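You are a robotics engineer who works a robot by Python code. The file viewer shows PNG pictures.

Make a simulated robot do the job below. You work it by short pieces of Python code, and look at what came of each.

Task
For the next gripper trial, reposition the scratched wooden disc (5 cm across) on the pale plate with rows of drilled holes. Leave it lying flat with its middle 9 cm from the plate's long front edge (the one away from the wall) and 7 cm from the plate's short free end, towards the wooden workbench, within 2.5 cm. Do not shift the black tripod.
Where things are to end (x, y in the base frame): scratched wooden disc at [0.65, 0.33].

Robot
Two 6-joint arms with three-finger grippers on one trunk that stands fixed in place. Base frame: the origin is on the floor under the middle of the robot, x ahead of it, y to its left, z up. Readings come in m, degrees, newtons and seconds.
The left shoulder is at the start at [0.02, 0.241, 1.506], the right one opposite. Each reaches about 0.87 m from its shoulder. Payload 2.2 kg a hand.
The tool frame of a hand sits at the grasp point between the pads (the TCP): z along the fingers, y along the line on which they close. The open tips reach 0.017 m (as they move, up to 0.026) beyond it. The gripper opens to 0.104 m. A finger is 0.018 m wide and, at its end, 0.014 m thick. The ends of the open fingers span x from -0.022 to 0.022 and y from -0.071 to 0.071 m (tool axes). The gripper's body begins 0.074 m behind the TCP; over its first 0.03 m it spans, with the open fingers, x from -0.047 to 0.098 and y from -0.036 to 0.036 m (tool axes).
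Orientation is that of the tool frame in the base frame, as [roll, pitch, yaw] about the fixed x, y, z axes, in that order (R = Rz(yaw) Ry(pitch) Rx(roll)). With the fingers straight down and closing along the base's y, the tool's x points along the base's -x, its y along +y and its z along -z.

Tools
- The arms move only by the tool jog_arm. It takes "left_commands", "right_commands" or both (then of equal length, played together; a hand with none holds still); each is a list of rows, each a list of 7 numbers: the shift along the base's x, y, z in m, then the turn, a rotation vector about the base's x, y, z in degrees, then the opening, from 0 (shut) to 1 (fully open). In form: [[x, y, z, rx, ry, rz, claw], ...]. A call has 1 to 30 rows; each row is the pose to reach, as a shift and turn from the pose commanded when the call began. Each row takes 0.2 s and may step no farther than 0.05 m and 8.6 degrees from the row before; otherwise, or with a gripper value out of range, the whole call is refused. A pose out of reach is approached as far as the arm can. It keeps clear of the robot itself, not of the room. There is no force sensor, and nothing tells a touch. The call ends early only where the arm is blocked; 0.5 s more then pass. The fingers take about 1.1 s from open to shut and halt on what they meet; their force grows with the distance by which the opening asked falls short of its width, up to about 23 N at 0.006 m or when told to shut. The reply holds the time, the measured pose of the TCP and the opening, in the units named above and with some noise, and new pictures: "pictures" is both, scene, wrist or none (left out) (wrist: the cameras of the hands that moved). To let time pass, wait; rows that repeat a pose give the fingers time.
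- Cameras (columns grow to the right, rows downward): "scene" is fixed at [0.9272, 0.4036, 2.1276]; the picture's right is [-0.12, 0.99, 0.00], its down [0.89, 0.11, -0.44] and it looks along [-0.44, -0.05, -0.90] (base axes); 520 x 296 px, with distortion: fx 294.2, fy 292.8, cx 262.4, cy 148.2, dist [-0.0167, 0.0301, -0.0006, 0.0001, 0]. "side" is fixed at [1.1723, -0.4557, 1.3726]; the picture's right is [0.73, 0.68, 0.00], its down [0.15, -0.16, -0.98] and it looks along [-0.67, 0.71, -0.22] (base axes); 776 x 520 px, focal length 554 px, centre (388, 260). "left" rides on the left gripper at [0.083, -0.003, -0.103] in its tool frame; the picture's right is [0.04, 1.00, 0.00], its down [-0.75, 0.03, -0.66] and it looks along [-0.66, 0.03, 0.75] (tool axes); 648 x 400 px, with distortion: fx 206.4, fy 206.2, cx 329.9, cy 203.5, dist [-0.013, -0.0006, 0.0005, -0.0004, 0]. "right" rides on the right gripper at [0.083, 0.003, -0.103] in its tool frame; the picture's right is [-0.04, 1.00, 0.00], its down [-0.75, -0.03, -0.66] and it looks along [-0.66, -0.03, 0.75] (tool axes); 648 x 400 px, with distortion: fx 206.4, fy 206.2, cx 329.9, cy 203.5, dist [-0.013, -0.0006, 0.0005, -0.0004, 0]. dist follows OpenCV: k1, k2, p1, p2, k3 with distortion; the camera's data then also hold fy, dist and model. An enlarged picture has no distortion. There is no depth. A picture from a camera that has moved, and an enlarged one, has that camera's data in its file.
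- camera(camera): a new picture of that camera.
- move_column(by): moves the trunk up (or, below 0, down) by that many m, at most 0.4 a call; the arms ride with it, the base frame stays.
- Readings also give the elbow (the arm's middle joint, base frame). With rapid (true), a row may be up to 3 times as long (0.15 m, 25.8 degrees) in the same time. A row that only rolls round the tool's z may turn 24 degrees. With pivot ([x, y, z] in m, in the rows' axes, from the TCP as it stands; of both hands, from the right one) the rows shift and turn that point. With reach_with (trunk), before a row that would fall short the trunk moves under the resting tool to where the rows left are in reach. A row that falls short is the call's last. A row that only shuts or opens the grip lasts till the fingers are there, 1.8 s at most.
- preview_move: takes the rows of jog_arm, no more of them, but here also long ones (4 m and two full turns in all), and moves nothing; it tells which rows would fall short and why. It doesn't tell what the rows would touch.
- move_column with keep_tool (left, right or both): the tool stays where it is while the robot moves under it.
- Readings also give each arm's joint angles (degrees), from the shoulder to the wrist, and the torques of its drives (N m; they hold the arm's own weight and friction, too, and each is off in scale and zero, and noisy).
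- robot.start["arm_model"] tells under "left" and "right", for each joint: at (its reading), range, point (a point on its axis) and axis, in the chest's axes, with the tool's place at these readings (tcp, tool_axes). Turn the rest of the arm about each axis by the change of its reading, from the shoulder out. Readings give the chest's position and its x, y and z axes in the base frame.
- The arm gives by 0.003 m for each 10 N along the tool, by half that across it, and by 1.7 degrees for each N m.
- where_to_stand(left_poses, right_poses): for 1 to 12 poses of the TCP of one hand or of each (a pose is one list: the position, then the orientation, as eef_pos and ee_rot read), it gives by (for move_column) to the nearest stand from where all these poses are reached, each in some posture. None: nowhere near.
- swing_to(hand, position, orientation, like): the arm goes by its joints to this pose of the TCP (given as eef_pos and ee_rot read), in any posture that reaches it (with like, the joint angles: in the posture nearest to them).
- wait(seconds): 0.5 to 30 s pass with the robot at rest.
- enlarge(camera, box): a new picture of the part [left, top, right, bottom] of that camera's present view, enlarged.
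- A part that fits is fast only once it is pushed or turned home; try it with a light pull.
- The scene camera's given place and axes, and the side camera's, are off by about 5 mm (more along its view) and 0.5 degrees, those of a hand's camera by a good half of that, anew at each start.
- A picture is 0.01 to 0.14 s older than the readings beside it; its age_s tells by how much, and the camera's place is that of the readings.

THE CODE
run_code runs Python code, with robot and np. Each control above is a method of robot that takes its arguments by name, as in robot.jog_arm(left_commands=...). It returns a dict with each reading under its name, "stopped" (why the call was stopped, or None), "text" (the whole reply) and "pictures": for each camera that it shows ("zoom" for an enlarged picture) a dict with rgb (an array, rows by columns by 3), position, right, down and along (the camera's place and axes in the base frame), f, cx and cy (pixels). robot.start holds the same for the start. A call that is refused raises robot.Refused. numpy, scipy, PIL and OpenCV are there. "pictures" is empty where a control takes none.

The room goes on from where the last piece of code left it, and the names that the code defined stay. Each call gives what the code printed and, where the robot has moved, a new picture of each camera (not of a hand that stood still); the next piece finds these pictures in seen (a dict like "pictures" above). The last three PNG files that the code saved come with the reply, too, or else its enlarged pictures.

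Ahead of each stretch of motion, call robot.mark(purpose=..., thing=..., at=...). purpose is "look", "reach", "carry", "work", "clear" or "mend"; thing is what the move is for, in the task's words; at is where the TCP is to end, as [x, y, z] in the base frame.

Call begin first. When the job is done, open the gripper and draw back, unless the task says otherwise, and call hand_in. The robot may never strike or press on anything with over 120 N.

Request:
begin()

```text
The code runs in /workdir/runs/start0.
time_s: 0.0
left_eef_pos: [0.3003, 0.4325, 1.0481]
left_ee_rot: [180.0, 0.1, -180.0]
left_finger_gap: 0.1042
left_joint angles: [-15.3, 49.4, 0.0, 112.5, 47.1, -89.7, 16.9]
left_joint torques: [5.67, 9.02, 0.21, 5.02, -0.05, -0.02, 0.0]
left_elbow: [-0.0089, 0.4995, 1.2863]
right_eef_pos: [0.5143, -0.2411, 1.1179]
right_ee_rot: [-180.0, 0.1, 180.0]
right_finger_gap: 0.1039
right_joint angles: [29.4, 0.0, 0.0, 85.7, 0.0, -115.2, 0.0]
right_joint torques: [18.7, -2.47, 2.02, 7.91, 0.01, 0.07, 0.2]
right_elbow: [0.2141, -0.2401, 1.2228]
trunk travel left (down, up): [-0.698, 0.044]
chest position: [0.0014, -0.0005, 1.5049]
chest axes: [[1.0, 0.0, -0.0008], [0.0, 1.0, -0.0001], [0.0008, 0.0001, 1.0]]
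at 0 s; pictures: scene, right, left, side
```

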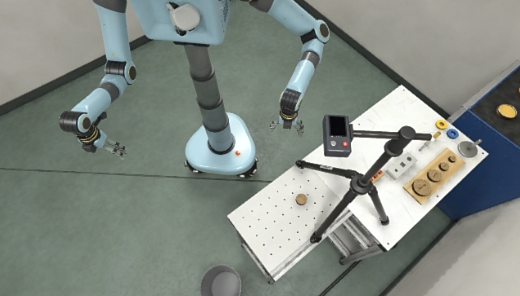

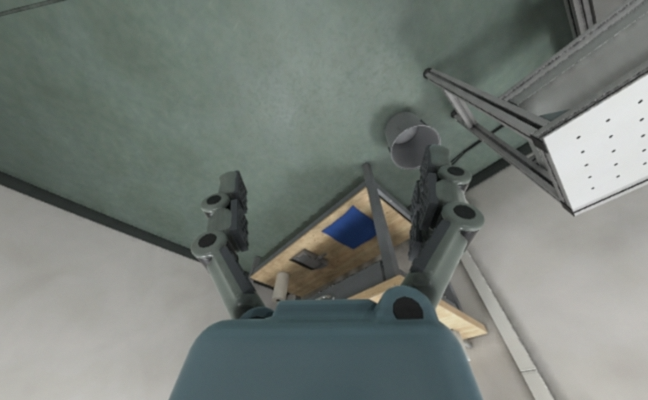

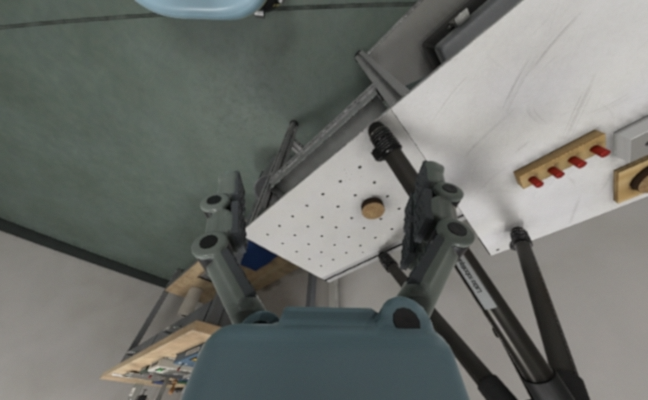

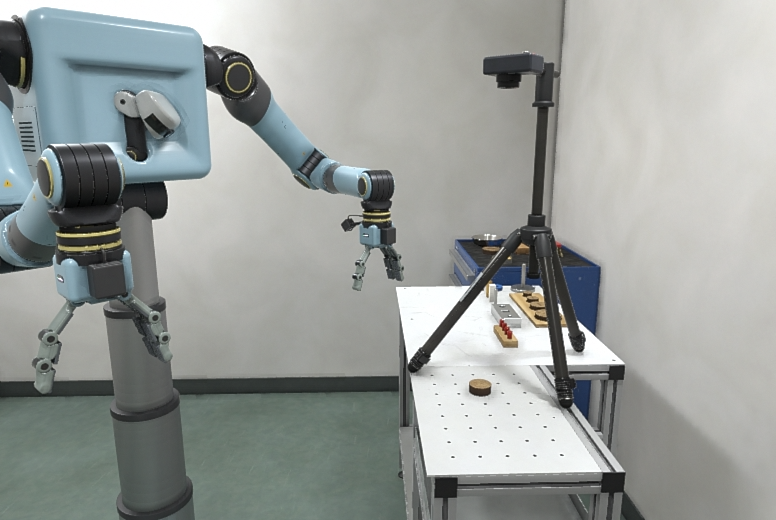

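```python
import numpy as np, cv2
from PIL import Image
print(robot.start.keys())
for k,v in robot.start['pictures'].items():
    print(k,{kk:(vv if kk!='rgb' else vv.shape) for kk,vv in v.items()})
print(robot.start['arm_model'])
z1=robot.enlarge(camera='scene',box=[215,140,395,296])
z2=robot.enlarge(camera='side',box=[390,330,650,510])
z3=robot.enlarge(camera='left',box=[230,100,480,300])
for z in (z1,z2,z3):
    print({kk:(vv if kk!='rgb' else vv.shape) for kk,vv in z['pictures']['zoom'].items()})
```

```text
dict_keys(['stopped', 'text', 'time_s', 'left_eef_pos', 'left_ee_rot', 'left_finger_gap', 'left_joint angles', 'left_joint torques', 'left_elbow', 'right_eef_pos', 'right_ee_rot', 'right_finger_gap', 'right_joint angles', 'right_joint torques', 'right_elbow', 'trunk travel left (down, up)', 'chest position', 'chest axes', 'pictures', 'arm_model'])
scene {'position': array([0.9272, 0.4036, 2.1276]), 'right': array([-0.1173,  0.9931,  0.    ]), 'down': array([ 0.8907,  0.1052, -0.4422]), 'along': array([-0.4392, -0.0519, -0.8969]), 'f': 294.2, 'cx': 262.4, 'cy': 148.2, 'fy': 292.8, 'dist': array([-0.0167,  0.0301, -0.0006,  0.0001,  0.    ]), 'model': 'radial', 'age_s': 0.044, 'rgb': (296, 520, 3)}
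right {'position': array([ 0.4303, -0.2371,  1.2181]), 'right': array([ 0.0399,  0.9992, -0.0012]), 'down': array([ 0.7547, -0.0293,  0.6554]), 'along': array([ 0.6549, -0.027 , -0.7553]), 'f': 206.4, 'cx': 329.9, 'cy': 203.5, 'fy': 206.2, 'dist': array([-0.013 , -0.0006,  0.0005, -0.0004,  0.    ]), 'model': 'radial', 'age_s': 0.029, 'rgb': (400, 648, 3)}
left {'position': array([0.2175, 0.4289, 1.1509]), 'right': array([-3.990e-02,  9.992e-01, -5.000e-04]), 'down': array([0.7541, 0.0305, 0.6561]), 'along': array([ 0.6556,  0.0257, -0.7547]), 'f': 206.4, 'cx': 329.9, 'cy': 203.5, 'fy': 206.2, 'dist': array([-0.013 , -0.0006,  0.0005, -0.0004,  0.    ]), 'model': 'radial', 'age_s': 0.05, 'rgb': (400, 648, 3)}
side {'position': array([ 1.1723, -0.4557,  1.3726]), 'right': array([0.7301, 0.6833, 0.    ]), 'down': array([ 0.1496, -0.1599, -0.9757]), 'along': array([-0.6668,  0.7124, -0.2189]), 'f': 554.2, 'cx': 388.0, 'cy': 260.0, 'age_s': 0.047, 'rgb': (520, 776, 3)}
{'left': {'at': [-15.3, 49.44, 0.0, 112.49, 47.12, -89.75, 16.9], 'range': [[-66.0, 170.0], [-23.0, 147.0], [0.0, 0.0], [2.0, 144.0], [-164.0, 164.0], [-115.0, 115.0], [-172.0, 172.0]], 'point': [[0.0196, 0.17, 0.0003], [0.0196, 0.241, 0.0003], [0.0019, 0.3192, -0.0643], [-0.0099, 0.5018, -0.2229], [0.0935, 0.4937, -0.244], [0.2996, 0.4311, -0.2448], [0.2997, 0.4311, -0.2998]], 'axis': [[0.0, -1.0, -0.0001], [0.9646, 0.0, -0.2636], [0.0, 0.0, 0.0], [-0.2003, -0.6501, -0.733], [-0.9568, 0.2906, 0.0037], [-0.2906, -0.9568, -0.0004], [-0.0008, -0.0002, 1.0]], 'slides': [False, False, False, False, False, False, False], 'tcp': [0.2998, 0.4311, -0.457], 'tool_axes': [[-1.0, 0.0, -0.0008], [0.0, 1.0, 0.0002], [0.0008, 0.0002, -1.0]]}, 'right': {'at': [29.44, 0.0, 0.0, 85.74, 0.0, -115.15, 0.0], 'range': [[-66.0, 170.0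], [-23.0, 147.0], [0.0, 0.0], [2.0, 144.0], [-164.0, 164.0], [-115.0, 115.0], [-172.0, 172.0]], 'point': [[0.0196, -0.1704, 0.0002], [0.0196, -0.2414, 0.0002], [0.0702, -0.2414, -0.0894], [0.2148, -0.2414, -0.2836], [0.3195, -0.2414, -0.268], [0.5144, -0.2414, -0.1763], [0.5145, -0.2414, -0.2313]], 'axis': [[0.0, -1.0, -0.0001], [-0.8707, 0.0001, -0.4918], [0.0, 0.0, 0.0], [0.0, -1.0, -0.0001], [0.9048, -0.0001, 0.4258], [0.0, -1.0, -0.0001], [0.0008, 0.0001, -1.0]], 'slides': [False, False, False, False, False, False, False], 'tcp': [0.5146, -0.2414, -0.3884], 'tool_axes': [[-1.0, 0.0, -0.0008], [0.0, 1.0, 0.0001], [0.0008, 0.0001, -1.0]]}}
{'position': array([0.9272, 0.4036, 2.1276]), 'right': array([-0.1173,  0.9931,  0.    ]), 'down': array([ 0.8907,  0.1052, -0.4422]), 'along': array([-0.4392, -0.0519, -0.8969]), 'f': 552.8, 'cx': 179.7, 'cy': 15.3, 'age_s': 0.044, 'rgb': (295, 520, 3)}
{'position': array([ 1.1723, -0.4557,  1.3726]), 'right': array([0.7301, 0.6833, 0.    ]), 'down': array([ 0.1496, -0.1599, -0.9757]), 'along': array([-0.6668,  0.7124, -0.2189]), 'f': 1601.1, 'cx': 6.7, 'cy': -202.2, 'age_s': 0.047, 'rgb': (520, 776, 3)}
{'position': array([0.2175, 0.4289, 1.1509]), 'right': array([-3.990e-02,  9.992e-01, -5.000e-04]), 'down': array([0.7541, 0.0305, 0.6561]), 'along': array([ 0.6556,  0.0257, -0.7547]), 'f': 405.5, 'cx': 273.5, 'cy': 206.1, 'age_s': 0.05, 'rgb': (398, 648, 3)}
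at 0 s; pictures: 002_zoom.png, 003_zoom.png, 004_zoom.png
```

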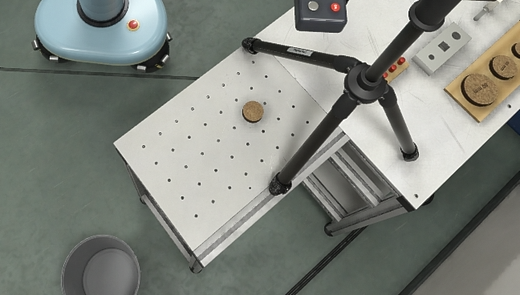

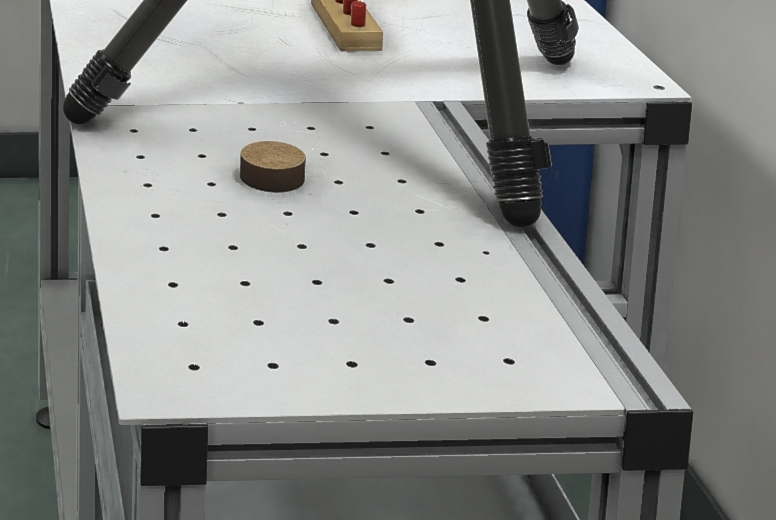

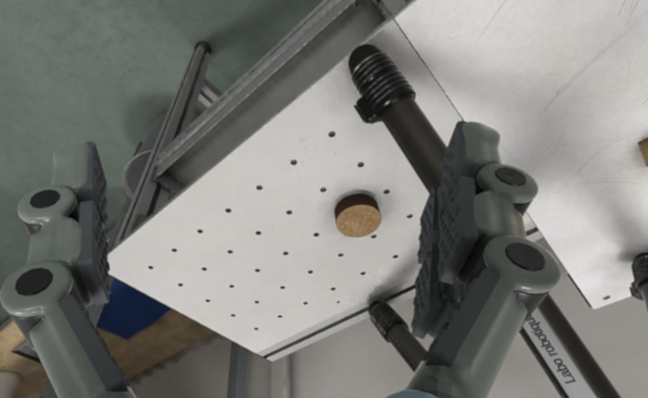

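```python
Z1,Z2,Z3=[z['pictures']['zoom'] for z in (z1,z2,z3)]
def ray(c,u,v):
    if 'dist' in c and c.get('dist') is not None:
        K=np.array([[c['f'],0,c['cx']],[0,c.get('fy',c['f']),c['cy']],[0,0,1]])
        x,y=cv2.undistortPoints(np.array([[[u,v]]],float),K,np.array(c['dist']))[0,0]
    else:
        x=(u-c['cx'])/c['f'];y=(v-c['cy'])/c.get('fy',c['f'])
    d=np.array(c['along'])+x*np.array(c['right'])+y*np.array(c['down'])
    return np.array(c['position']),d/np.linalg.norm(d)
def tri(*obs):
    A=np.zeros((3,3));b=np.zeros(3);R=[]
    for c,u,v in obs:
        o,d=ray(c,u,v);M=np.eye(3)-np.outer(d,d);A+=M;b+=M@o;R.append((o,M))
    p=np.linalg.solve(A,b)
    return p.round(4),[round(float(np.linalg.norm(M@(p-o))),4) for o,M in R]
def onz(c,u,v,z):
    o,d=ray(c,u,v);return (o+d*(z-o[2])/d[2]).round(4)
def proj(c,p):
    q=np.array(p)-c['position'];x,y,z=q@c['right'],q@c['down'],q@c['along']
    if 'dist' in c:
        K=np.array([[c['f'],0,c['cx']],[0,c.get('fy',c['f']),c['cy']],[0,0,1]])
        return cv2.projectPoints(np.array([[x,y,z]]),np.zeros(3),np.zeros(3),K,np.array(c['dist']))[0][0,0]
    return np.array([c['cx']+c['f']*x/z,c['cy']+c['f']*y/z])
print('disc top',tri((Z1,253,111),(Z2,272.5,154.5),(Z3,358,219)))
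print('front free corner',tri((Z1,114,144),(Z2,119,420),(Z3,108,255)))
print('back free corner',tri((Z1,192,252),(Z2,624,410)))
print('foot1',tri((Z1,248,44),(Z2,79,110),(Z3,364,56)))
print('foot2',tri((Z1,276,189),(Z2,520,212),(Z3,378,307)))
S=robot.start['pictures']
print('hub',tri((S['scene'],362,184),(S['side'],537,232)))
print('top',tri((S['scene'],407,133),(S['side'],545,68)))
print('cam',tri((S['scene'],337,134),(S['side'],512,62)))
a=robot.enlarge(camera='scene',box=[220,160,340,260])['pictures']['zoom']
b=robot.enlarge(camera='side',box=[430,350,560,437])['pictures']['zoom']
c=robot.enlarge(camera='left',box=[320,160,428,250])['pictures']['zoom']
```

```text
disc top (array([0.5241, 0.5369, 0.8205]), [0.0018, 0.0048, 0.0036])
front free corner (array([0.6333, 0.2177, 0.7891]), [0.009, 0.0052, 0.0077])
back free corner (array([0.8553, 0.4227, 0.8038]), [0.0018, 0.0018])
foot1 (array([0.345 , 0.5126, 0.8129]), [0.0001, 0.0042, 0.0041])
foot2 (array([0.7009, 0.5997, 0.8105]), [0.0023, 0.0044, 0.0034])
hub (array([0.5523, 0.7096, 1.1545]), [0.0036, 0.0036])
top (array([0.5508, 0.706 , 1.5175]), [0.0028, 0.0028])
cam (array([0.5691, 0.541 , 1.5133]), [0.0013, 0.0013])
at 0 s; pictures: 005_zoom.png, 006_zoom.png, 007_zoom.png
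```

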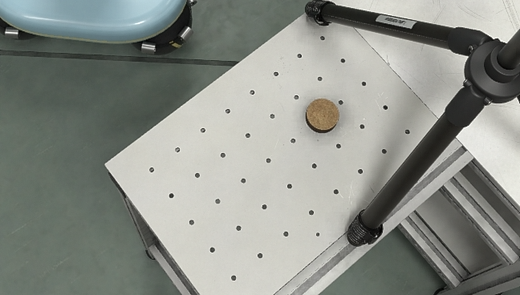

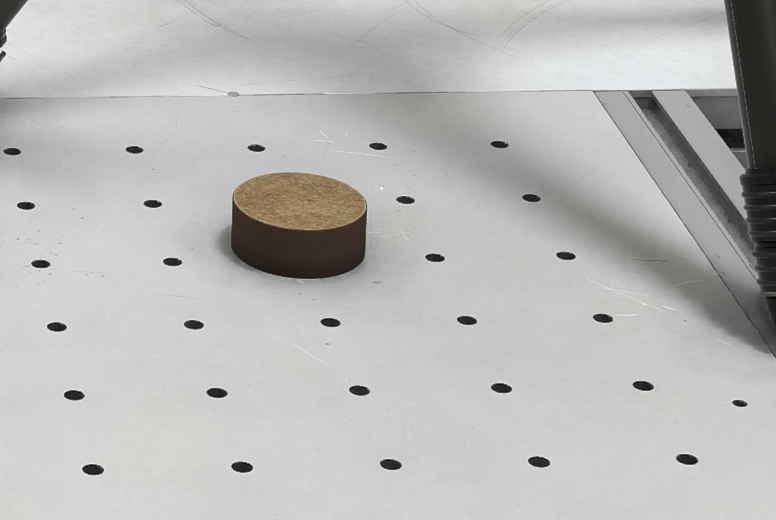

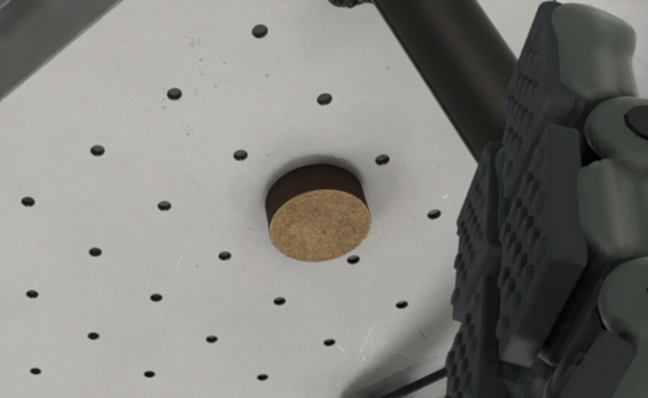

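```python
from scipy import ndimage as ndi
from scipy.optimize import least_squares
from scipy.spatial.transform import Rotation as Rot
def blobs(c,thr=25,amin=3,amax=250):
    g=cv2.cvtColor(c['rgb'],cv2.COLOR_RGB2GRAY).astype(np.uint8)
    bg=cv2.medianBlur(g,31).astype(float)
    d=bg-g
    m=(d>thr)&(bg>130)
    lab,n=ndi.label(m);out=[]
    for i in range(1,n+1):
        mm=lab==i
        if amin<=mm.sum()<=amax:
            y,x=ndi.center_of_mass(d*mm);out.append((x,y))
    return np.array(out)
# grid seeds
print(tri((a,151.5,170),(Z2,194,367),(Z3,150.5,267.5)))
print(tri((a,233.5,278),(Z2,509,361.5),(Z3,256.5,328.5)))
print(tri((a,323,38),(Z2,134,130.5)))
print(tri((a,299.5,56),(Z2,140.5,156.5),(Z3,332,134)))
print(tri((a,407,131.5),(Z2,370,127.5)))
print('disc',tri((a,323,113.5),(b,300,201),(c,320,225.5)))
for z in (0.795,0.80,0.805):
    print(z,[onz(a,151.5,170,z),onz(Z2,194,367,z),onz(Z3,150.5,267.5,z)])
```

```text
(array([0.6374, 0.2835, 0.8013]), [0.0021, 0.0034, 0.0019])
(array([0.7789, 0.425 , 0.8004]), [0.0025, 0.004, 0.0023])
(array([0.3923, 0.5311, 0.8054]), [0.0024, 0.0024])
(array([0.4258, 0.4957, 0.8029]), [0.0018, 0.0036, 0.0022])
(array([0.5341, 0.6705, 0.806 ]), [0.0031, 0.0031])
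disc (array([0.5244, 0.5373, 0.8216]), [0.0024, 0.0042, 0.0023])
0.795 [array([0.6348, 0.2811, 0.795 ]), array([0.633 , 0.2952, 0.795 ]), array([0.6422, 0.2807, 0.795 ])]
0.8 [array([0.6359, 0.2816, 0.8   ]), array([0.6377, 0.2887, 0.8   ]), array([0.6362, 0.2828, 0.8   ])]
0.805 [array([0.637, 0.282, 0.805]), array([0.6424, 0.2822, 0.805 ]), array([0.6303, 0.2849, 0.805 ])]
at 0 s; pictures: none, as the robot has not moved
```

```python
zp=0.801
print([onz(a,105.5,164,zp),onz(Z2,119,420,zp),onz(Z3,108,255,zp)])
def pose(p,yaw,tilt=0):
    # yaw: turn about z from start orientation; tilt about the closing axis
    R=Rot.from_euler('z',yaw,degrees=True)*Rot.from_euler('y',tilt,degrees=True)*Rot.from_euler('xyz',[180,0,180],degrees=True)
    return list(p)+list(R.as_euler('xyz',degrees=True))
for yaw in (0,30,45,60,90):
  for tilt in (0,-15):
    P=[pose([0.524,0.537,0.83],yaw,tilt),pose([0.524,0.537,0.89],yaw,tilt),pose([0.65,0.33,0.83],yaw,tilt),pose([0.65,0.33,0.89],yaw,tilt)]
    r=robot.where_to_stand(left_poses=P)
    print(yaw,tilt,r['text'])
t1=robot.enlarge(camera='side',box=[390,200,630,420])['pictures']['zoom']
t2=robot.enlarge(camera='scene',box=[260,90,450,250])['pictures']['zoom']
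t3=robot.enlarge(camera='side',box=[270,130,450,310])['pictures']['zoom']
```

```text
[array([0.6353, 0.21  , 0.801 ]), array([0.6395, 0.2116, 0.801 ]), array([0.6127, 0.2328, 0.801 ])]
0 0 by: None
0 -15 by: -0.4
30 0 by: None
30 -15 by: -0.4
45 0 by: None
45 -15 by: -0.3
60 0 by: None
60 -15 by: -0.3
90 0 by: None
90 -15 by: None
at 0 s; pictures: scene, side, 018_zoom.png, 019_zoom.png, 020_zoom.png
```

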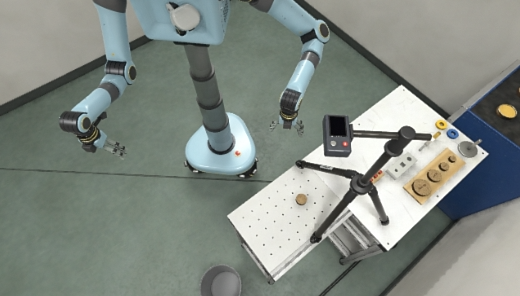

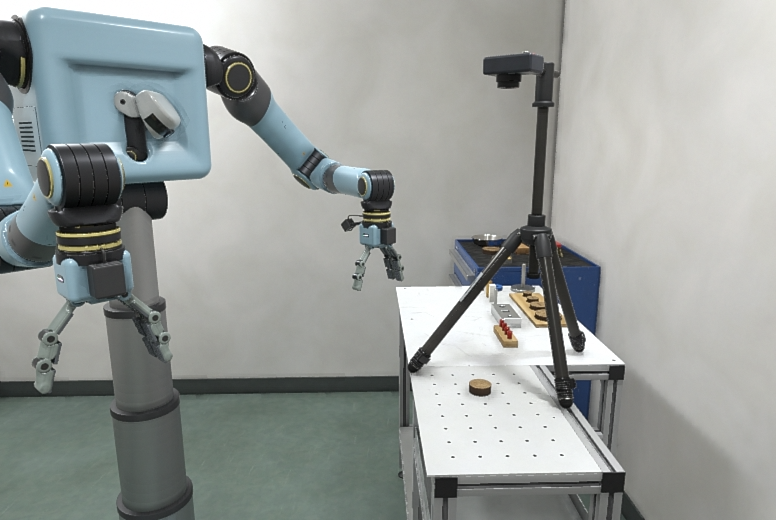

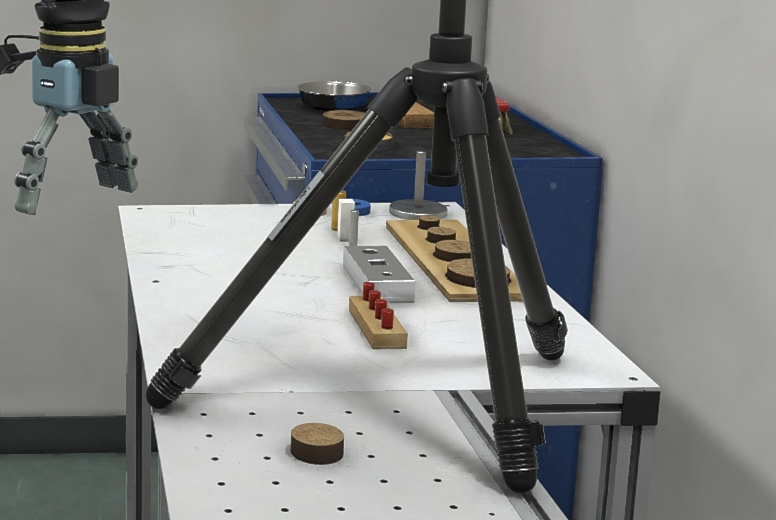

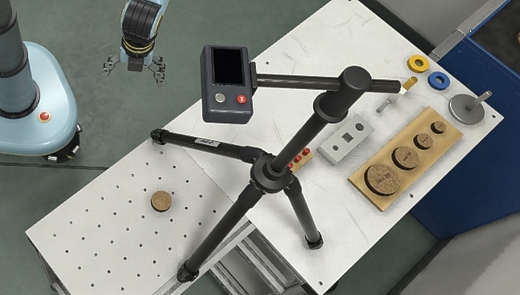

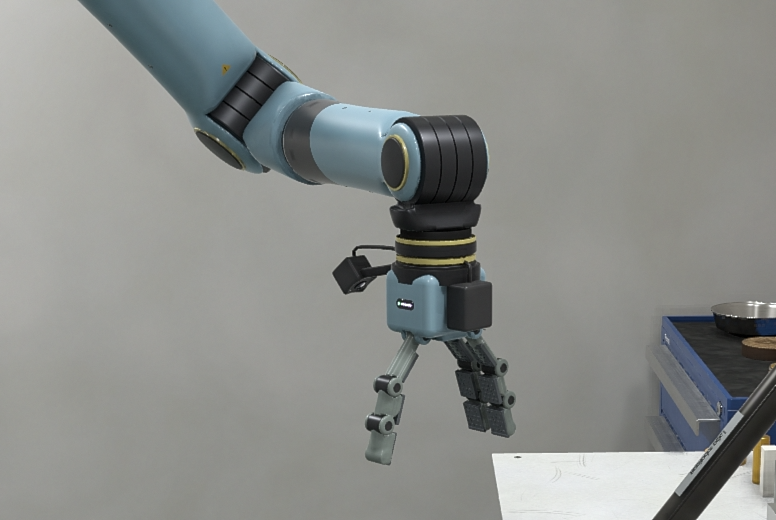

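```python
AM=robot.start['arm_model']['left']
def fk(q,chest,AM=AM):
    T=np.eye(4);pts=[]
    for i in range(7):
        p=np.array(AM['point'][i]);ax=np.array(AM['axis'][i])
        pts.append((T@np.r_[p,1])[:3])
        if np.linalg.norm(ax)<.5: continue
        R=Rot.from_rotvec(ax/np.linalg.norm(ax)*np.radians(q[i]-AM['at'][i])).as_matrix()
        M=np.eye(4);M[:3,:3]=R;M[:3,3]=p-R@p;T=T@M
    tcp=(T@np.r_[AM['tcp'],1])[:3];Rt=T[:3,:3]@np.array(AM['tool_axes']).T
    return tcp+chest,Rt,np.array(pts)+chest
rng=np.array(AM['range']);idx=[0,1,3,4,5,6]
def ik(P,chest,q0=None):
    q0=np.array(AM['at'] if q0 is None else q0,float)
    Rg=Rot.from_euler('xyz',P[3:],degrees=True)
    def f(x):
        q=np.zeros(7);q[idx]=x
        t,R,_=fk(q,chest)
        return np.r_[t-P[:3],0.2*(Rot.from_matrix(R)*Rg.inv()).as_rotvec()]
    s=least_squares(f,np.clip(q0[idx],rng[idx,0]+.1,rng[idx,1]-.1),bounds=(rng[idx,0],rng[idx,1]))
    q=np.zeros(7);q[idx]=s.x
    return q,np.linalg.norm(s.fun)
C0=np.array(robot.start['chest position'])
print(fk(robot.start['left_joint angles'],C0))
for nm,p in (('pick',[0.524,0.537,0.83]),('place',[0.65,0.33,0.83])):
  for yaw in (0,45):
    for tilt in (0,-5,-10,-15):
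        P=pose(p,yaw,tilt)
        print(nm,yaw,tilt,robot.where_to_stand(left_poses=[P])['text'],end=' | ')
        for dz in (-0.25,-0.3,-0.35,-0.4,-0.45):
            q,e=ik(P,C0+[0,0,dz]);print(dz,round(e,3),int(q[3]),end='; ')
        print()
```

```text
(array([0.30138127, 0.43031285, 1.04781   ]), array([[-9.99998607e-01, -5.45648604e-05,  1.84995489e-03],
       [-5.55165558e-05,  9.99999927e-01, -4.27896730e-04],
       [-1.84993127e-03, -4.27998267e-04, -9.99998537e-01]]), array([[ 0.021     ,  0.1695    ,  1.5052    ],
       [ 0.021     ,  0.2405    ,  1.5052    ],
       [ 0.00328561,  0.31865322,  1.44054735],
       [-0.00854798,  0.5011442 ,  1.28182442],
       [ 0.09485487,  0.49303506,  1.2607419 ],
       [ 0.30095847,  0.43044609,  1.26000963],
       [ 0.30111622,  0.43041156,  1.20500978]]))
pick 0 0 by: -0.6 | -0.25 0.0 51; -0.3 0.0 58; -0.35 0.0 62; -0.4 0.0 65; -0.45 0.023 69; 
pick 0 -5 by: -0.5 | -0.25 0.0 57; -0.3 0.0 64; -0.35 0.0 68; -0.4 0.0 71; -0.45 0.008 73; 
pick 0 -10 by: -0.4 | -0.25 0.0 63; -0.3 0.0 69; -0.35 0.0 73; -0.4 0.0 76; -0.45 0.0 77; 
pick 0 -15 by: -0.4 | -0.25 0.0 68; -0.3 0.0 74; -0.35 0.0 78; -0.4 0.0 80; -0.45 0.0 82; 
pick 45 0 by: -0.6 | -0.25 0.0 51; -0.3 0.0 58; -0.35 0.0 62; -0.4 0.0 65; -0.45 0.023 69; 
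pick 45 -5 by: -0.5 | -0.25 0.0 58; -0.3 0.0 65; -0.35 0.0 69; -0.4 0.0 72; -0.45 0.013 74; 
pick 45 -10 by: -0.4 | -0.25 0.0 65; -0.3 0.0 70; -0.35 0.0 75; -0.4 0.0 77; -0.45 0.004 79; 
pick 45 -15 by: -0.4 | -0.25 0.0 70; -0.3 0.0 76; -0.35 0.0 80; -0.4 0.0 82; -0.45 0.0 84; 
place 0 0 by: -0.4 | -0.25 0.005 10; -0.3 0.0 27; -0.35 0.0 36; -0.4 0.0 41; -0.45 0.0 43; 
place 0 -5 by: -0.4 | -0.25 0.0 30; -0.3 0.0 41; -0.35 0.0 48; -0.4 0.0 51; -0.45 0.0 53; 
place 0 -10 by: -0.4 | -0.25 0.0 42; -0.3 0.0 51; -0.35 0.0 56; -0.4 0.0 59; -0.45 0.0 61; 
place 0 -15 by: -0.4 | -0.25 0.0 51; -0.3 0.0 58; -0.35 0.0 63; -0.4 0.0 66; -0.45 0.0 68; 
place 45 0 by: -0.4 | -0.25 0.005 10; -0.3 0.0 27; -0.35 0.0 36; -0.4 0.0 41; -0.45 0.0 43; 
place 45 -5 by: -0.4 | -0.25 0.0 26; -0.3 0.0 39; -0.35 0.0 46; -0.4 0.0 50; -0.45 0.0 51; 
place 45 -10 by: -0.4 | -0.25 0.0 38; -0.3 0.0 47; -0.35 0.0 53; -0.4 0.0 56; -0.45 0.0 58; 
place 45 -15 by: -0.4 | -0.25 0.0 45; -0.3 0.0 53; -0.35 0.0 59; -0.4 0.0 62; -0.45 0.0 63;
at 0 s; pictures: scene, side
```

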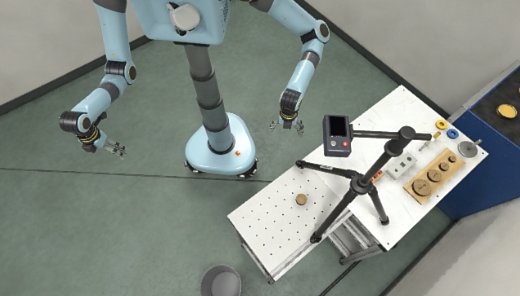

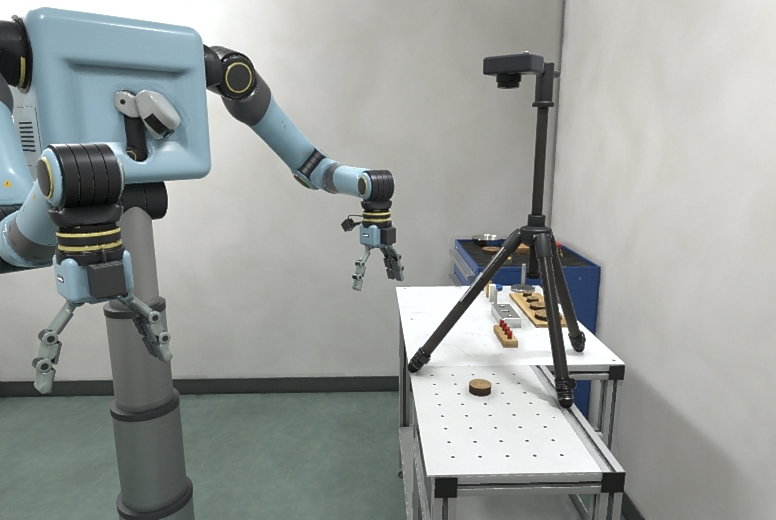

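```python
np.set_printoptions(precision=3,suppress=True,linewidth=160)
for nm,p in (('pick',[0.524,0.537,0.83]),('place',[0.65,0.33,0.83])):
  for yaw,tilt in ((0,0),(45,-10),(45,-15)):
    for dz in (-0.15,-0.2,-0.25,-0.3,-0.35,-0.4):
        q,e=ik(pose(p,yaw,tilt),C0+[0,0,dz]);t,R,pts=fk(q,C0+[0,0,dz])
        print(nm,yaw,tilt,dz,round(e,3),q.round(0),pts[3],pts[5])
cur=np.array(robot.start['left_eef_pos'])
d=np.array([0.524,0.537,0.83])-cur
print(robot.preview_move(left_commands=[list(d)+[0,0,0,1]])['text'])
d=np.array([0.65,0.33,0.83])-cur
print(robot.preview_move(left_commands=[list(d)+[0,0,0,1]])['text'])
```

```text
pick 0 0 -0.15 0.0 [ 51.  27.   0.  14.  18. -69. -28.] [0.277 0.395 1.184] [0.524 0.537 1.042]
pick 0 0 -0.2 0.0 [ 40.  29.   0.  40.  22. -85. -22.] [0.238 0.409 1.097] [0.524 0.537 1.042]
pick 0 0 -0.25 0.0 [ 39.  32.   0.  51.  24. -94. -19.] [0.228 0.421 1.047] [0.524 0.537 1.042]
pick 0 0 -0.3 0.0 [  40.   34.    0.   58.   26. -102.  -17.] [0.227 0.431 1.004] [0.524 0.537 1.042]
pick 0 0 -0.35 0.0 [  42.   35.    0.   63.   27. -109.  -16.] [0.231 0.438 0.967] [0.524 0.537 1.042]
pick 0 0 -0.4 0.0 [  46.   36.    0.   66.   27. -115.  -15.] [0.24  0.444 0.933] [0.524 0.537 1.042]
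pick 45 -10 -0.15 0.0 [ 32.  27.   0.  45.  19. -72.  27.] [0.21  0.398 1.114] [0.498 0.511 1.039]
pick 45 -10 -0.2 0.0 [ 30.  30.   0.  57.  21. -82.  29.] [0.196 0.412 1.063] [0.498 0.511 1.039]
pick 45 -10 -0.25 0.0 [ 30.  32.   0.  65.  23. -90.  31.] [0.192 0.425 1.02 ] [0.498 0.511 1.039]
pick 45 -10 -0.3 0.0 [ 31.  35.   0.  71.  25. -97.  33.] [0.194 0.436 0.98 ] [0.498 0.511 1.039]
pick 45 -10 -0.35 0.0 [  34.   37.    0.   75.   26. -104.   34.] [0.201 0.445 0.945] [0.498 0.511 1.039]
pick 45 -10 -0.4 0.0 [  38.   38.    0.   78.   27. -110.   34.] [0.212 0.451 0.911] [0.498 0.511 1.039]
pick 45 -15 -0.15 0.0 [ 28.  27.   0.  52.  17. -70.  30.] [0.19  0.398 1.1  ] [0.485 0.498 1.035]
pick 45 -15 -0.2 0.0 [ 26.  30.   0.  63.  19. -79.  32.] [0.179 0.412 1.052] [0.485 0.498 1.035]
pick 45 -15 -0.25 0.0 [ 26.  33.   0.  70.  21. -87.  34.] [0.176 0.425 1.009] [0.485 0.498 1.035]
pick 45 -15 -0.3 0.0 [ 28.  35.   0.  76.  23. -94.  35.] [0.179 0.438 0.971] [0.485 0.498 1.035]
pick 45 -15 -0.35 0.0 [  31.   37.    0.   80.   25. -101.   36.] [0.187 0.448 0.936] [0.485 0.498 1.035]
pick 45 -15 -0.4 0.0 [  35.   39.    0.   83.   26. -107.   36.] [0.199 0.455 0.902] [0.485 0.498 1.035]
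place 0 0 -0.15 0.033 [ 57.   7.   0.  11.   4. -62.  -8.] [0.324 0.284 1.198] [0.605 0.324 1.052]
place 0 0 -0.2 0.018 [ 62.   7.   0.  11.   4. -69.  -8.] [0.335 0.285 1.171] [0.625 0.326 1.047]
place 0 0 -0.25 0.005 [ 66.   8.   0.  11.   3. -76.  -8.] [0.344 0.287 1.145] [0.643 0.329 1.043]
place 0 0 -0.3 0.0 [ 62.   8.   0.  27.   4. -90.  -7.] [0.336 0.289 1.074] [0.65  0.33  1.042]
place 0 0 -0.35 0.0 [ 62.   8.   0.  37.   4. -99.  -7.] [0.335 0.291 1.022] [0.65  0.33  1.042]
place 0 0 -0.4 0.0 [  64.    9.    0.   42.    4. -106.   -7.] [0.339 0.292 0.984] [0.65  0.33  1.042]
place 45 -10 -0.15 0.016 [ 57.   5.   0.  11.  -4. -57.  43.] [0.323 0.273 1.193] [0.602 0.303 1.043]
place 45 -10 -0.2 0.0 [ 59.   6.   0.  16.  -4. -67.  42.] [0.328 0.274 1.153] [0.624 0.304 1.039]
place 45 -10 -0.25 0.0 [ 52.   6.   0.  38.  -3. -83.  41.] [0.308 0.276 1.068] [0.624 0.304 1.039]
place 45 -10 -0.3 0.0 [ 52.   6.   0.  48.  -3. -92.  40.] [0.307 0.278 1.017] [0.624 0.304 1.039]
place 45 -10 -0.35 0.0 [ 53.   7.   0.  53.  -3. -99.  39.] [0.313 0.28  0.976] [0.624 0.304 1.039]
place 45 -10 -0.4 0.0 [  56.    7.    0.   57.   -3. -106.   39.] [0.322 0.281 0.942] [0.624 0.304 1.039]
place 45 -15 -0.15 0.008 [ 56.   4.   0.  11.  -9. -54.  46.] [0.322 0.267 1.19 ] [0.6   0.291 1.037]
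place 45 -15 -0.2 0.0 [ 50.   5.   0.  32.  -7. -71.  43.] [0.302 0.268 1.108] [0.611 0.291 1.035]
place 45 -15 -0.25 0.0 [ 48.   5.   0.  46.  -7. -82.  42.] [0.294 0.27  1.047] [0.611 0.291 1.035]
place 45 -15 -0.3 0.0 [ 48.   5.   0.  54.  -6. -91.  41.] [0.295 0.272 0.999] [0.611 0.291 1.035]
place 45 -15 -0.35 0.0 [ 50.   5.   0.  59.  -6. -98.  40.] [0.303 0.273 0.959] [0.611 0.291 1.035]
place 45 -15 -0.4 0.0 [  53.    6.    0.   62.   -7. -104.   39.] [0.313 0.274 0.925] [0.611 0.291 1.035]
left hand would fall short: row 1 (row 1: the arm is stretched; short by 0.082 m and 0.0 degrees; the last pose is in reach with the trunk moved by -0.25 m; with reach_with the robot looks for a place from which the rows are in reach)
left hand would fall short: row 1 (row 1: the arm is stretched; short by 0.134 m and 0.0 degrees; the last pose is in reach with the trunk moved by -0.25 m; with reach_with the robot looks for a place from which the rows are in reach)
at 0 s; pictures: scene, side
```

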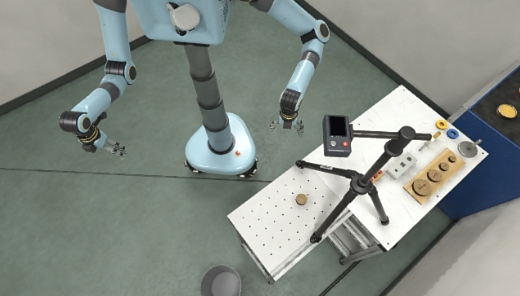

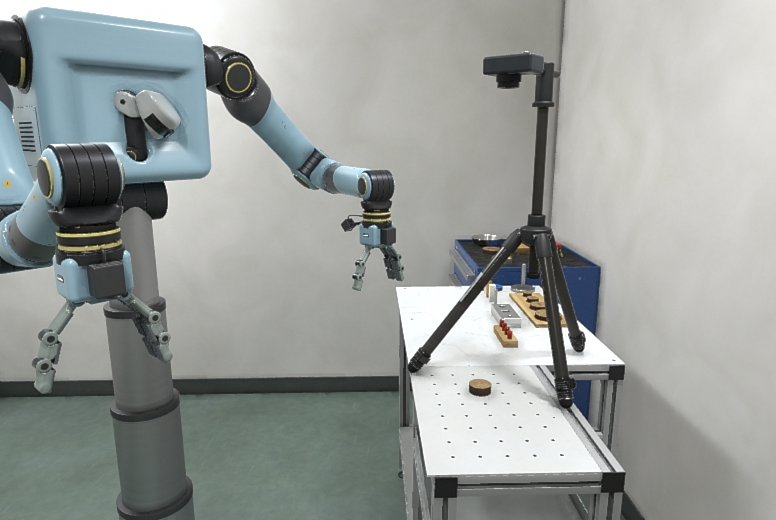

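```python
def plane(c,p1,p2):
    o,d1=ray(c,*p1);_,d2=ray(c,*p2);n=np.cross(d1,d2);n/=np.linalg.norm(n);return n,n@o
def line_at(pl,z):
    A=np.array([p[0][:2] for p in pl]);bb=np.array([p[1]-p[0][2]*z for p in pl])
    return np.r_[np.linalg.lstsq(A,bb,rcond=None)[0],z]
L1=[plane(t1,(180,367),(385,113)),plane(t2,(170,138),(248,154)),plane(S['left'],(385,145),(540,385))]
L2=[plane(t1,(516,450),(468,120)),plane(t2,(192,264),(252,195))]
leg1=[line_at(L1,0.81),line_at(L1,1.15)];leg2=[line_at(L2,0.81),line_at(L2,1.15)]
print(leg1,leg2)
obs=np.vstack([np.linspace(*leg1,60),np.linspace(*leg2,60),np.linspace([.552,.71,1.02],[.551,.706,1.52],60)])
def body(q,chest,gap=0.104):
    t,R,pts=fk(q,chest);out=[]
    for p in np.linspace(pts[1],pts[3],10): out.append((p,0.055,'upper'))
    for p in np.linspace(pts[3],pts[5],14): out.append((p,0.045,'fore'))
    for z in np.linspace(-0.212,-0.09,8): out.append((t+R@[0,0,z],0.056,'body'))
    out.append((t+R@[0.083,0,-0.112],0.03,'cam'))
    for s in (-1,1):
        for z in np.linspace(-0.06,0.015,6):
            for x in (-.013,.013): out.append((t+R@[x,s*(gap/2+0.012),z],0.015,'finger'))
    return out
def clear(q,chest,gap=0.104):
    r=[(np.linalg.norm(obs-p,axis=1).min()-rad-0.016,n) for p,rad,n in body(q,chest,gap)]
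    m=min(r);return round(float(m[0]),3),m[1]
for yaw in (30,45,60,75):
  for tilt in (0,-6,-10):
    s=''
    for p,dz in (([0.50,0.47,0.90],0),([0.50,0.47,0.90],-.27),([0.522,0.535,0.875],-.27),([0.522,0.535,0.832],-.27),([0.648,0.328,0.87],-.27),([0.648,0.328,0.832],-.27)):
        q,e=ik(pose(p,yaw,tilt),C0+[0,0,dz]);s+=f' | e{e:.3f} el{q[3]:.0f} w{q[5]:.0f} {clear(q,C0+[0,0,dz],0.085)}'
    print(yaw,tilt,s)
```

```text
[array([0.344, 0.507, 0.81 ]), array([0.52 , 0.691, 1.15 ])] [array([0.719, 0.578, 0.81 ]), array([0.587, 0.676, 1.15 ])]
30 0  | e0.000 el20 w-63 (0.052, 'finger') | e0.000 el80 w-114 (0.052, 'finger') | e0.000 el61 w-104 (0.037, 'finger') | e0.000 el56 w-98 (0.038, 'body') | e0.000 el32 w-93 (0.187, 'finger') | e0.000 el18 w-83 (0.184, 'finger')
30 -6  | e0.000 el38 w-65 (0.051, 'finger') | e0.000 el86 w-110 (0.051, 'finger') | e0.000 el69 w-101 (0.033, 'finger') | e0.000 el64 w-95 (0.033, 'body') | e0.000 el46 w-94 (0.186, 'finger') | e0.000 el39 w-88 (0.183, 'finger')
30 -10  | e0.000 el45 w-63 (0.05, 'finger') | e0.000 el90 w-107 (0.05, 'finger') | e0.000 el74 w-98 (0.031, 'finger') | e0.000 el69 w-92 (0.031, 'body') | e0.000 el52 w-94 (0.186, 'finger') | e0.000 el47 w-87 (0.182, 'finger')
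45 0  | e0.000 el20 w-63 (0.053, 'finger') | e0.000 el80 w-114 (0.053, 'finger') | e0.000 el61 w-104 (0.031, 'finger') | e0.000 el56 w-98 (0.038, 'body') | e0.000 el32 w-93 (0.198, 'finger') | e0.000 el18 w-83 (0.195, 'finger')
45 -6  | e0.000 el37 w-65 (0.053, 'finger') | e0.000 el86 w-111 (0.053, 'finger') | e0.000 el69 w-101 (0.03, 'finger') | e0.000 el64 w-95 (0.037, 'body') | e0.000 el44 w-94 (0.197, 'finger') | e0.000 el37 w-87 (0.193, 'finger')
45 -10  | e0.000 el44 w-64 (0.053, 'finger') | e0.000 el89 w-109 (0.053, 'finger') | e0.000 el73 w-99 (0.029, 'finger') | e0.000 el69 w-93 (0.037, 'body') | e0.000 el50 w-94 (0.196, 'finger') | e0.000 el44 w-88 (0.193, 'finger')
60 0  | e0.000 el20 w-63 (0.051, 'finger') | e0.000 el80 w-114 (0.051, 'finger') | e0.000 el61 w-104 (0.032, 'finger') | e0.000 el56 w-98 (0.038, 'body') | e0.000 el32 w-93 (0.211, 'finger') | e0.000 el18 w-83 (0.204, 'body')
60 -6  | e0.000 el36 w-66 (0.052, 'finger') | e0.000 el85 w-112 (0.052, 'finger') | e0.000 el68 w-102 (0.032, 'finger') | e0.000 el63 w-96 (0.041, 'body') | e0.000 el42 w-94 (0.21, 'finger') | e0.000 el34 w-87 (0.207, 'finger')
60 -10  | e0.000 el41 w-65 (0.052, 'finger') | e0.000 el88 w-111 (0.052, 'finger') | e0.000 el72 w-101 (0.032, 'finger') | e0.000 el68 w-95 (0.042, 'finger') | e0.000 el46 w-94 (0.209, 'finger') | e0.000 el40 w-87 (0.206, 'finger')
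75 0  | e0.000 el20 w-63 (0.053, 'finger') | e0.000 el80 w-114 (0.053, 'finger') | e0.000 el61 w-104 (0.031, 'finger') | e0.000 el56 w-98 (0.038, 'body') | e0.000 el32 w-93 (0.212, 'body') | e0.000 el18 w-83 (0.204, 'body')
75 -6  | e0.000 el33 w-66 (0.053, 'finger') | e0.000 el84 w-114 (0.053, 'finger') | e0.000 el67 w-103 (0.032, 'finger') | e0.000 el62 w-97 (0.045, 'body') | e0.000 el38 w-94 (0.221, 'body') | e0.000 el30 w-86 (0.213, 'body')
75 -10  | e0.000 el38 w-66 (0.053, 'finger') | e0.000 el86 w-113 (0.053, 'finger') | e0.000 el70 w-103 (0.033, 'finger') | e0.000 el65 w-97 (0.045, 'finger') | e0.000 el41 w-94 (0.223, 'finger') | e0.000 el34 w-87 (0.219, 'finger')
at 0 s; pictures: none, as the robot has not moved
```

```python
def RR(P): return Rot.from_euler('xyz',P[3:],degrees=True)
cmd=list(robot.start['left_eef_pos'])+list(robot.start['left_ee_rot'])
def rows_for(poses,claws,base):
    out=[]
    for P,cw in zip(poses,claws):
        out.append([float(v) for v in np.r_[np.array(P[:3])-base[:3],(RR(P)*RR(base).inv()).as_rotvec(degrees=True),cw]])
    return out
def ease(n): 
    s=np.arange(1,n+1)/n
    return 0.5*s+0.5*(0.5-0.5*np.cos(np.pi*s))
H=pose([0.50,0.47,0.895],45,-6)
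rv=(RR(H)*RR(cmd).inv()).as_rotvec()
poses=[];cl=[]
for s in ease(9):
    p=np.array(cmd[:3])*(1-s)+np.array(H[:3])*s
    p[1]-=0.015*np.sin(np.pi*s);p[2]+=0.015*np.sin(np.pi*s)
    poses.append(list(p)+list((Rot.from_rotvec(rv*s)*RR(cmd)).as_euler('xyz',degrees=True)));cl.append(1-0.2*s)
q=None
for P,cw in zip(poses,cl):
    q,e=ik(P,C0,q);print(np.array(P[:3]),round(e,4),q.round(0),clear(q,C0,0.104*cw))
for dz in np.linspace(0,-0.26,6):
    q,e=ik(H,C0+[0,0,dz],q);print(round(dz,2),round(e,4),q.round(0),clear(q,C0+[0,0,dz],0.083))
rows=rows_for(poses,cl,np.array(cmd))
pv=robot.preview_move(left_commands=rows);print(pv['text'])
if 'fall short' not in pv['text'] or 'no row' in pv['text'].lower():
    robot.mark(purpose='reach',thing='scratched wooden disc',at=[0.50,0.47,0.895])
    r=robot.jog_arm(left_commands=rows,pictures='both');print(r['text']);cmd=H
```

```text
[0.314 0.432 1.041] 0.0 [-12.  46.   0. 110.  44. -91.  17.] (0.116, 'finger')
[0.334 0.431 1.03 ] 0.0 [ -8.  41.   0. 106.  40. -93.  18.] (0.102, 'finger')
[0.359 0.432 1.015] 0.0 [ -3.  36.   0. 100.  35. -93.  19.] (0.085, 'finger')
[0.386 0.434 0.997] 0.0 [  2.  32.   0.  93.  30. -92.  21.] (0.067, 'finger')
[0.414 0.439 0.975] 0.0 [  7.  28.   0.  84.  26. -88.  23.] (0.049, 'finger')
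[0.442 0.447 0.952] 0.0 [ 13.  25.   0.  73.  22. -83.  25.] (0.039, 'finger')
[0.466 0.456 0.929] 0.0 [ 19.  23.   0.  61.  19. -77.  27.] (0.04, 'finger')
[0.486 0.464 0.909] 0.0 [ 25.  21.   0.  48.  17. -70.  28.] (0.046, 'finger')
[0.5   0.47  0.895] 0.0 [ 31.  20.   0.  35.  15. -64.  29.] (0.054, 'finger')
0.0 0.0 [ 31.  20.   0.  35.  15. -64.  29.] (0.054, 'finger')
-0.05 0.0 [ 26.  23.   0.  53.  17. -76.  32.] (0.054, 'finger')
-0.1 0.0 [ 24.  25.   0.  65.  19. -86.  35.] (0.054, 'finger')
-0.16 0.0 [ 24.  28.   0.  74.  22. -94.  37.] (0.054, 'finger')
-0.21 0.0 [  25.   30.    0.   80.   24. -102.   39.] (0.054, 'finger')
-0.26 0.0 [  28.   32.    0.   85.   27. -109.   40.] (0.054, 'finger')
every row is in reach
time_s: 2.3
left_eef_pos: [0.4982, 0.4693, 0.8951]
left_ee_rot: [179.9, 5.6, -135.1]
left_finger_gap: 0.0836
left_joint angles: [31.7, 20.1, 0.0, 34.4, 15.3, -63.8, 28.4]
left_joint torques: [16.05, 5.14, 0.29, 6.2, -0.19, 0.13, 0.09]
left_elbow: [0.2145, 0.3611, 1.2511]
right_eef_pos: [0.5144, -0.2411, 1.1179]
right_ee_rot: [-180.0, 0.1, 180.0]
right_finger_gap: 0.1039
right_joint angles: [29.4, 0.0, 0.0, 85.8, 0.0, -115.2, 0.0]
right_joint torques: [19.1, -1.77, 2.08, 7.75, 0.08, -0.01, 0.25]
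right_elbow: [0.2141, -0.2401, 1.2228]
left joints allow a turn about the tool's z of: [200.0, -140.0]
trunk travel left (down, up): [-0.698, 0.044]
chest position: [0.0016, -0.0005, 1.5049]
chest axes: [[1.0, 0.0001, -0.0009], [-0.0001, 1.0, -0.0002], [0.0009, 0.0002, 1.0]]
at 2 s; pictures: scene, left, side
```

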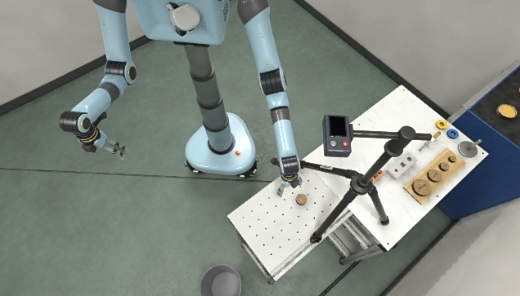

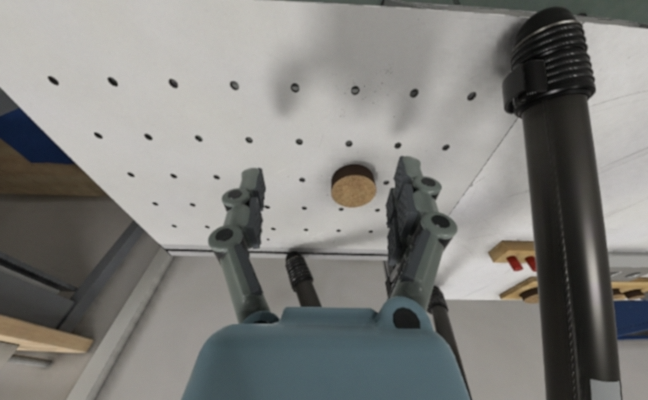

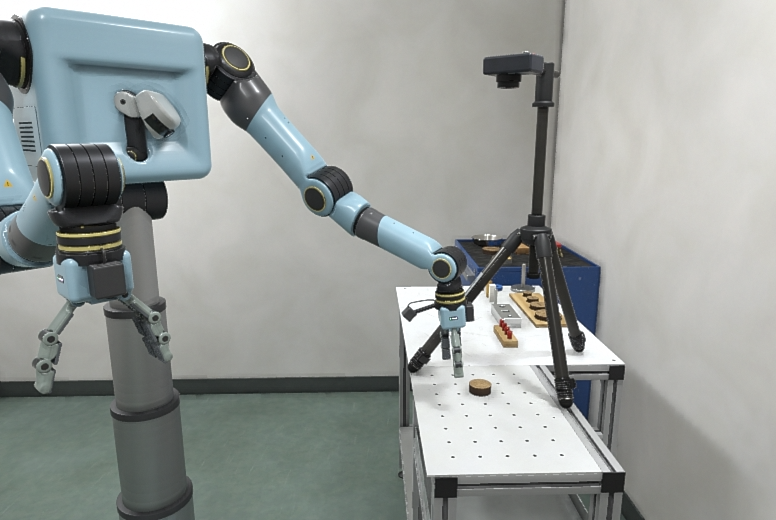

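```python
LH0=seen['left']
robot.mark(purpose='reach',thing='scratched wooden disc',at=[0.50,0.47,0.895])
r=robot.move_column(by=-0.26,keep_tool='left');print(r['text'])
w=robot.enlarge(camera='left',box=[290,140,420,230])['pictures']['zoom']
sd=robot.enlarge(camera='side',box=[390,300,540,410])['pictures']['zoom']
```

```text
time_s: 6.6
left_eef_pos: [0.4992, 0.4717, 0.8949]
left_ee_rot: [-180.0, 5.9, -135.0]
left_finger_gap: 0.0836
left_joint angles: [28.3, 33.3, 0.0, 87.0, 28.2, -109.3, 41.6]
left_joint torques: [13.97, 7.47, -0.01, 5.88, -0.24, 0.24, -0.02]
left_elbow: [0.1822, 0.4324, 1.0035]
right_eef_pos: [0.5117, -0.2414, 0.8428]
right_ee_rot: [-180.0, -1.1, -180.0]
right_finger_gap: 0.1039
right_joint angles: [29.4, -0.1, 0.0, 86.5, -0.2, -114.8, -0.1]
right_joint torques: [17.67, -2.94, 2.12, 7.78, -0.01, 0.1, 0.24]
right_elbow: [0.2154, -0.2427, 0.9575]
trunk travel left (down, up): [-0.438, 0.304]
chest position: [0.0104, 0.0003, 1.2479]
chest axes: [[0.9993, 0.0, -0.0384], [0.0, 1.0, -0.0001], [0.0384, 0.0001, 0.9993]]
at 7 s; pictures: scene, right, side, 046_zoom.png, 047_zoom.png
```

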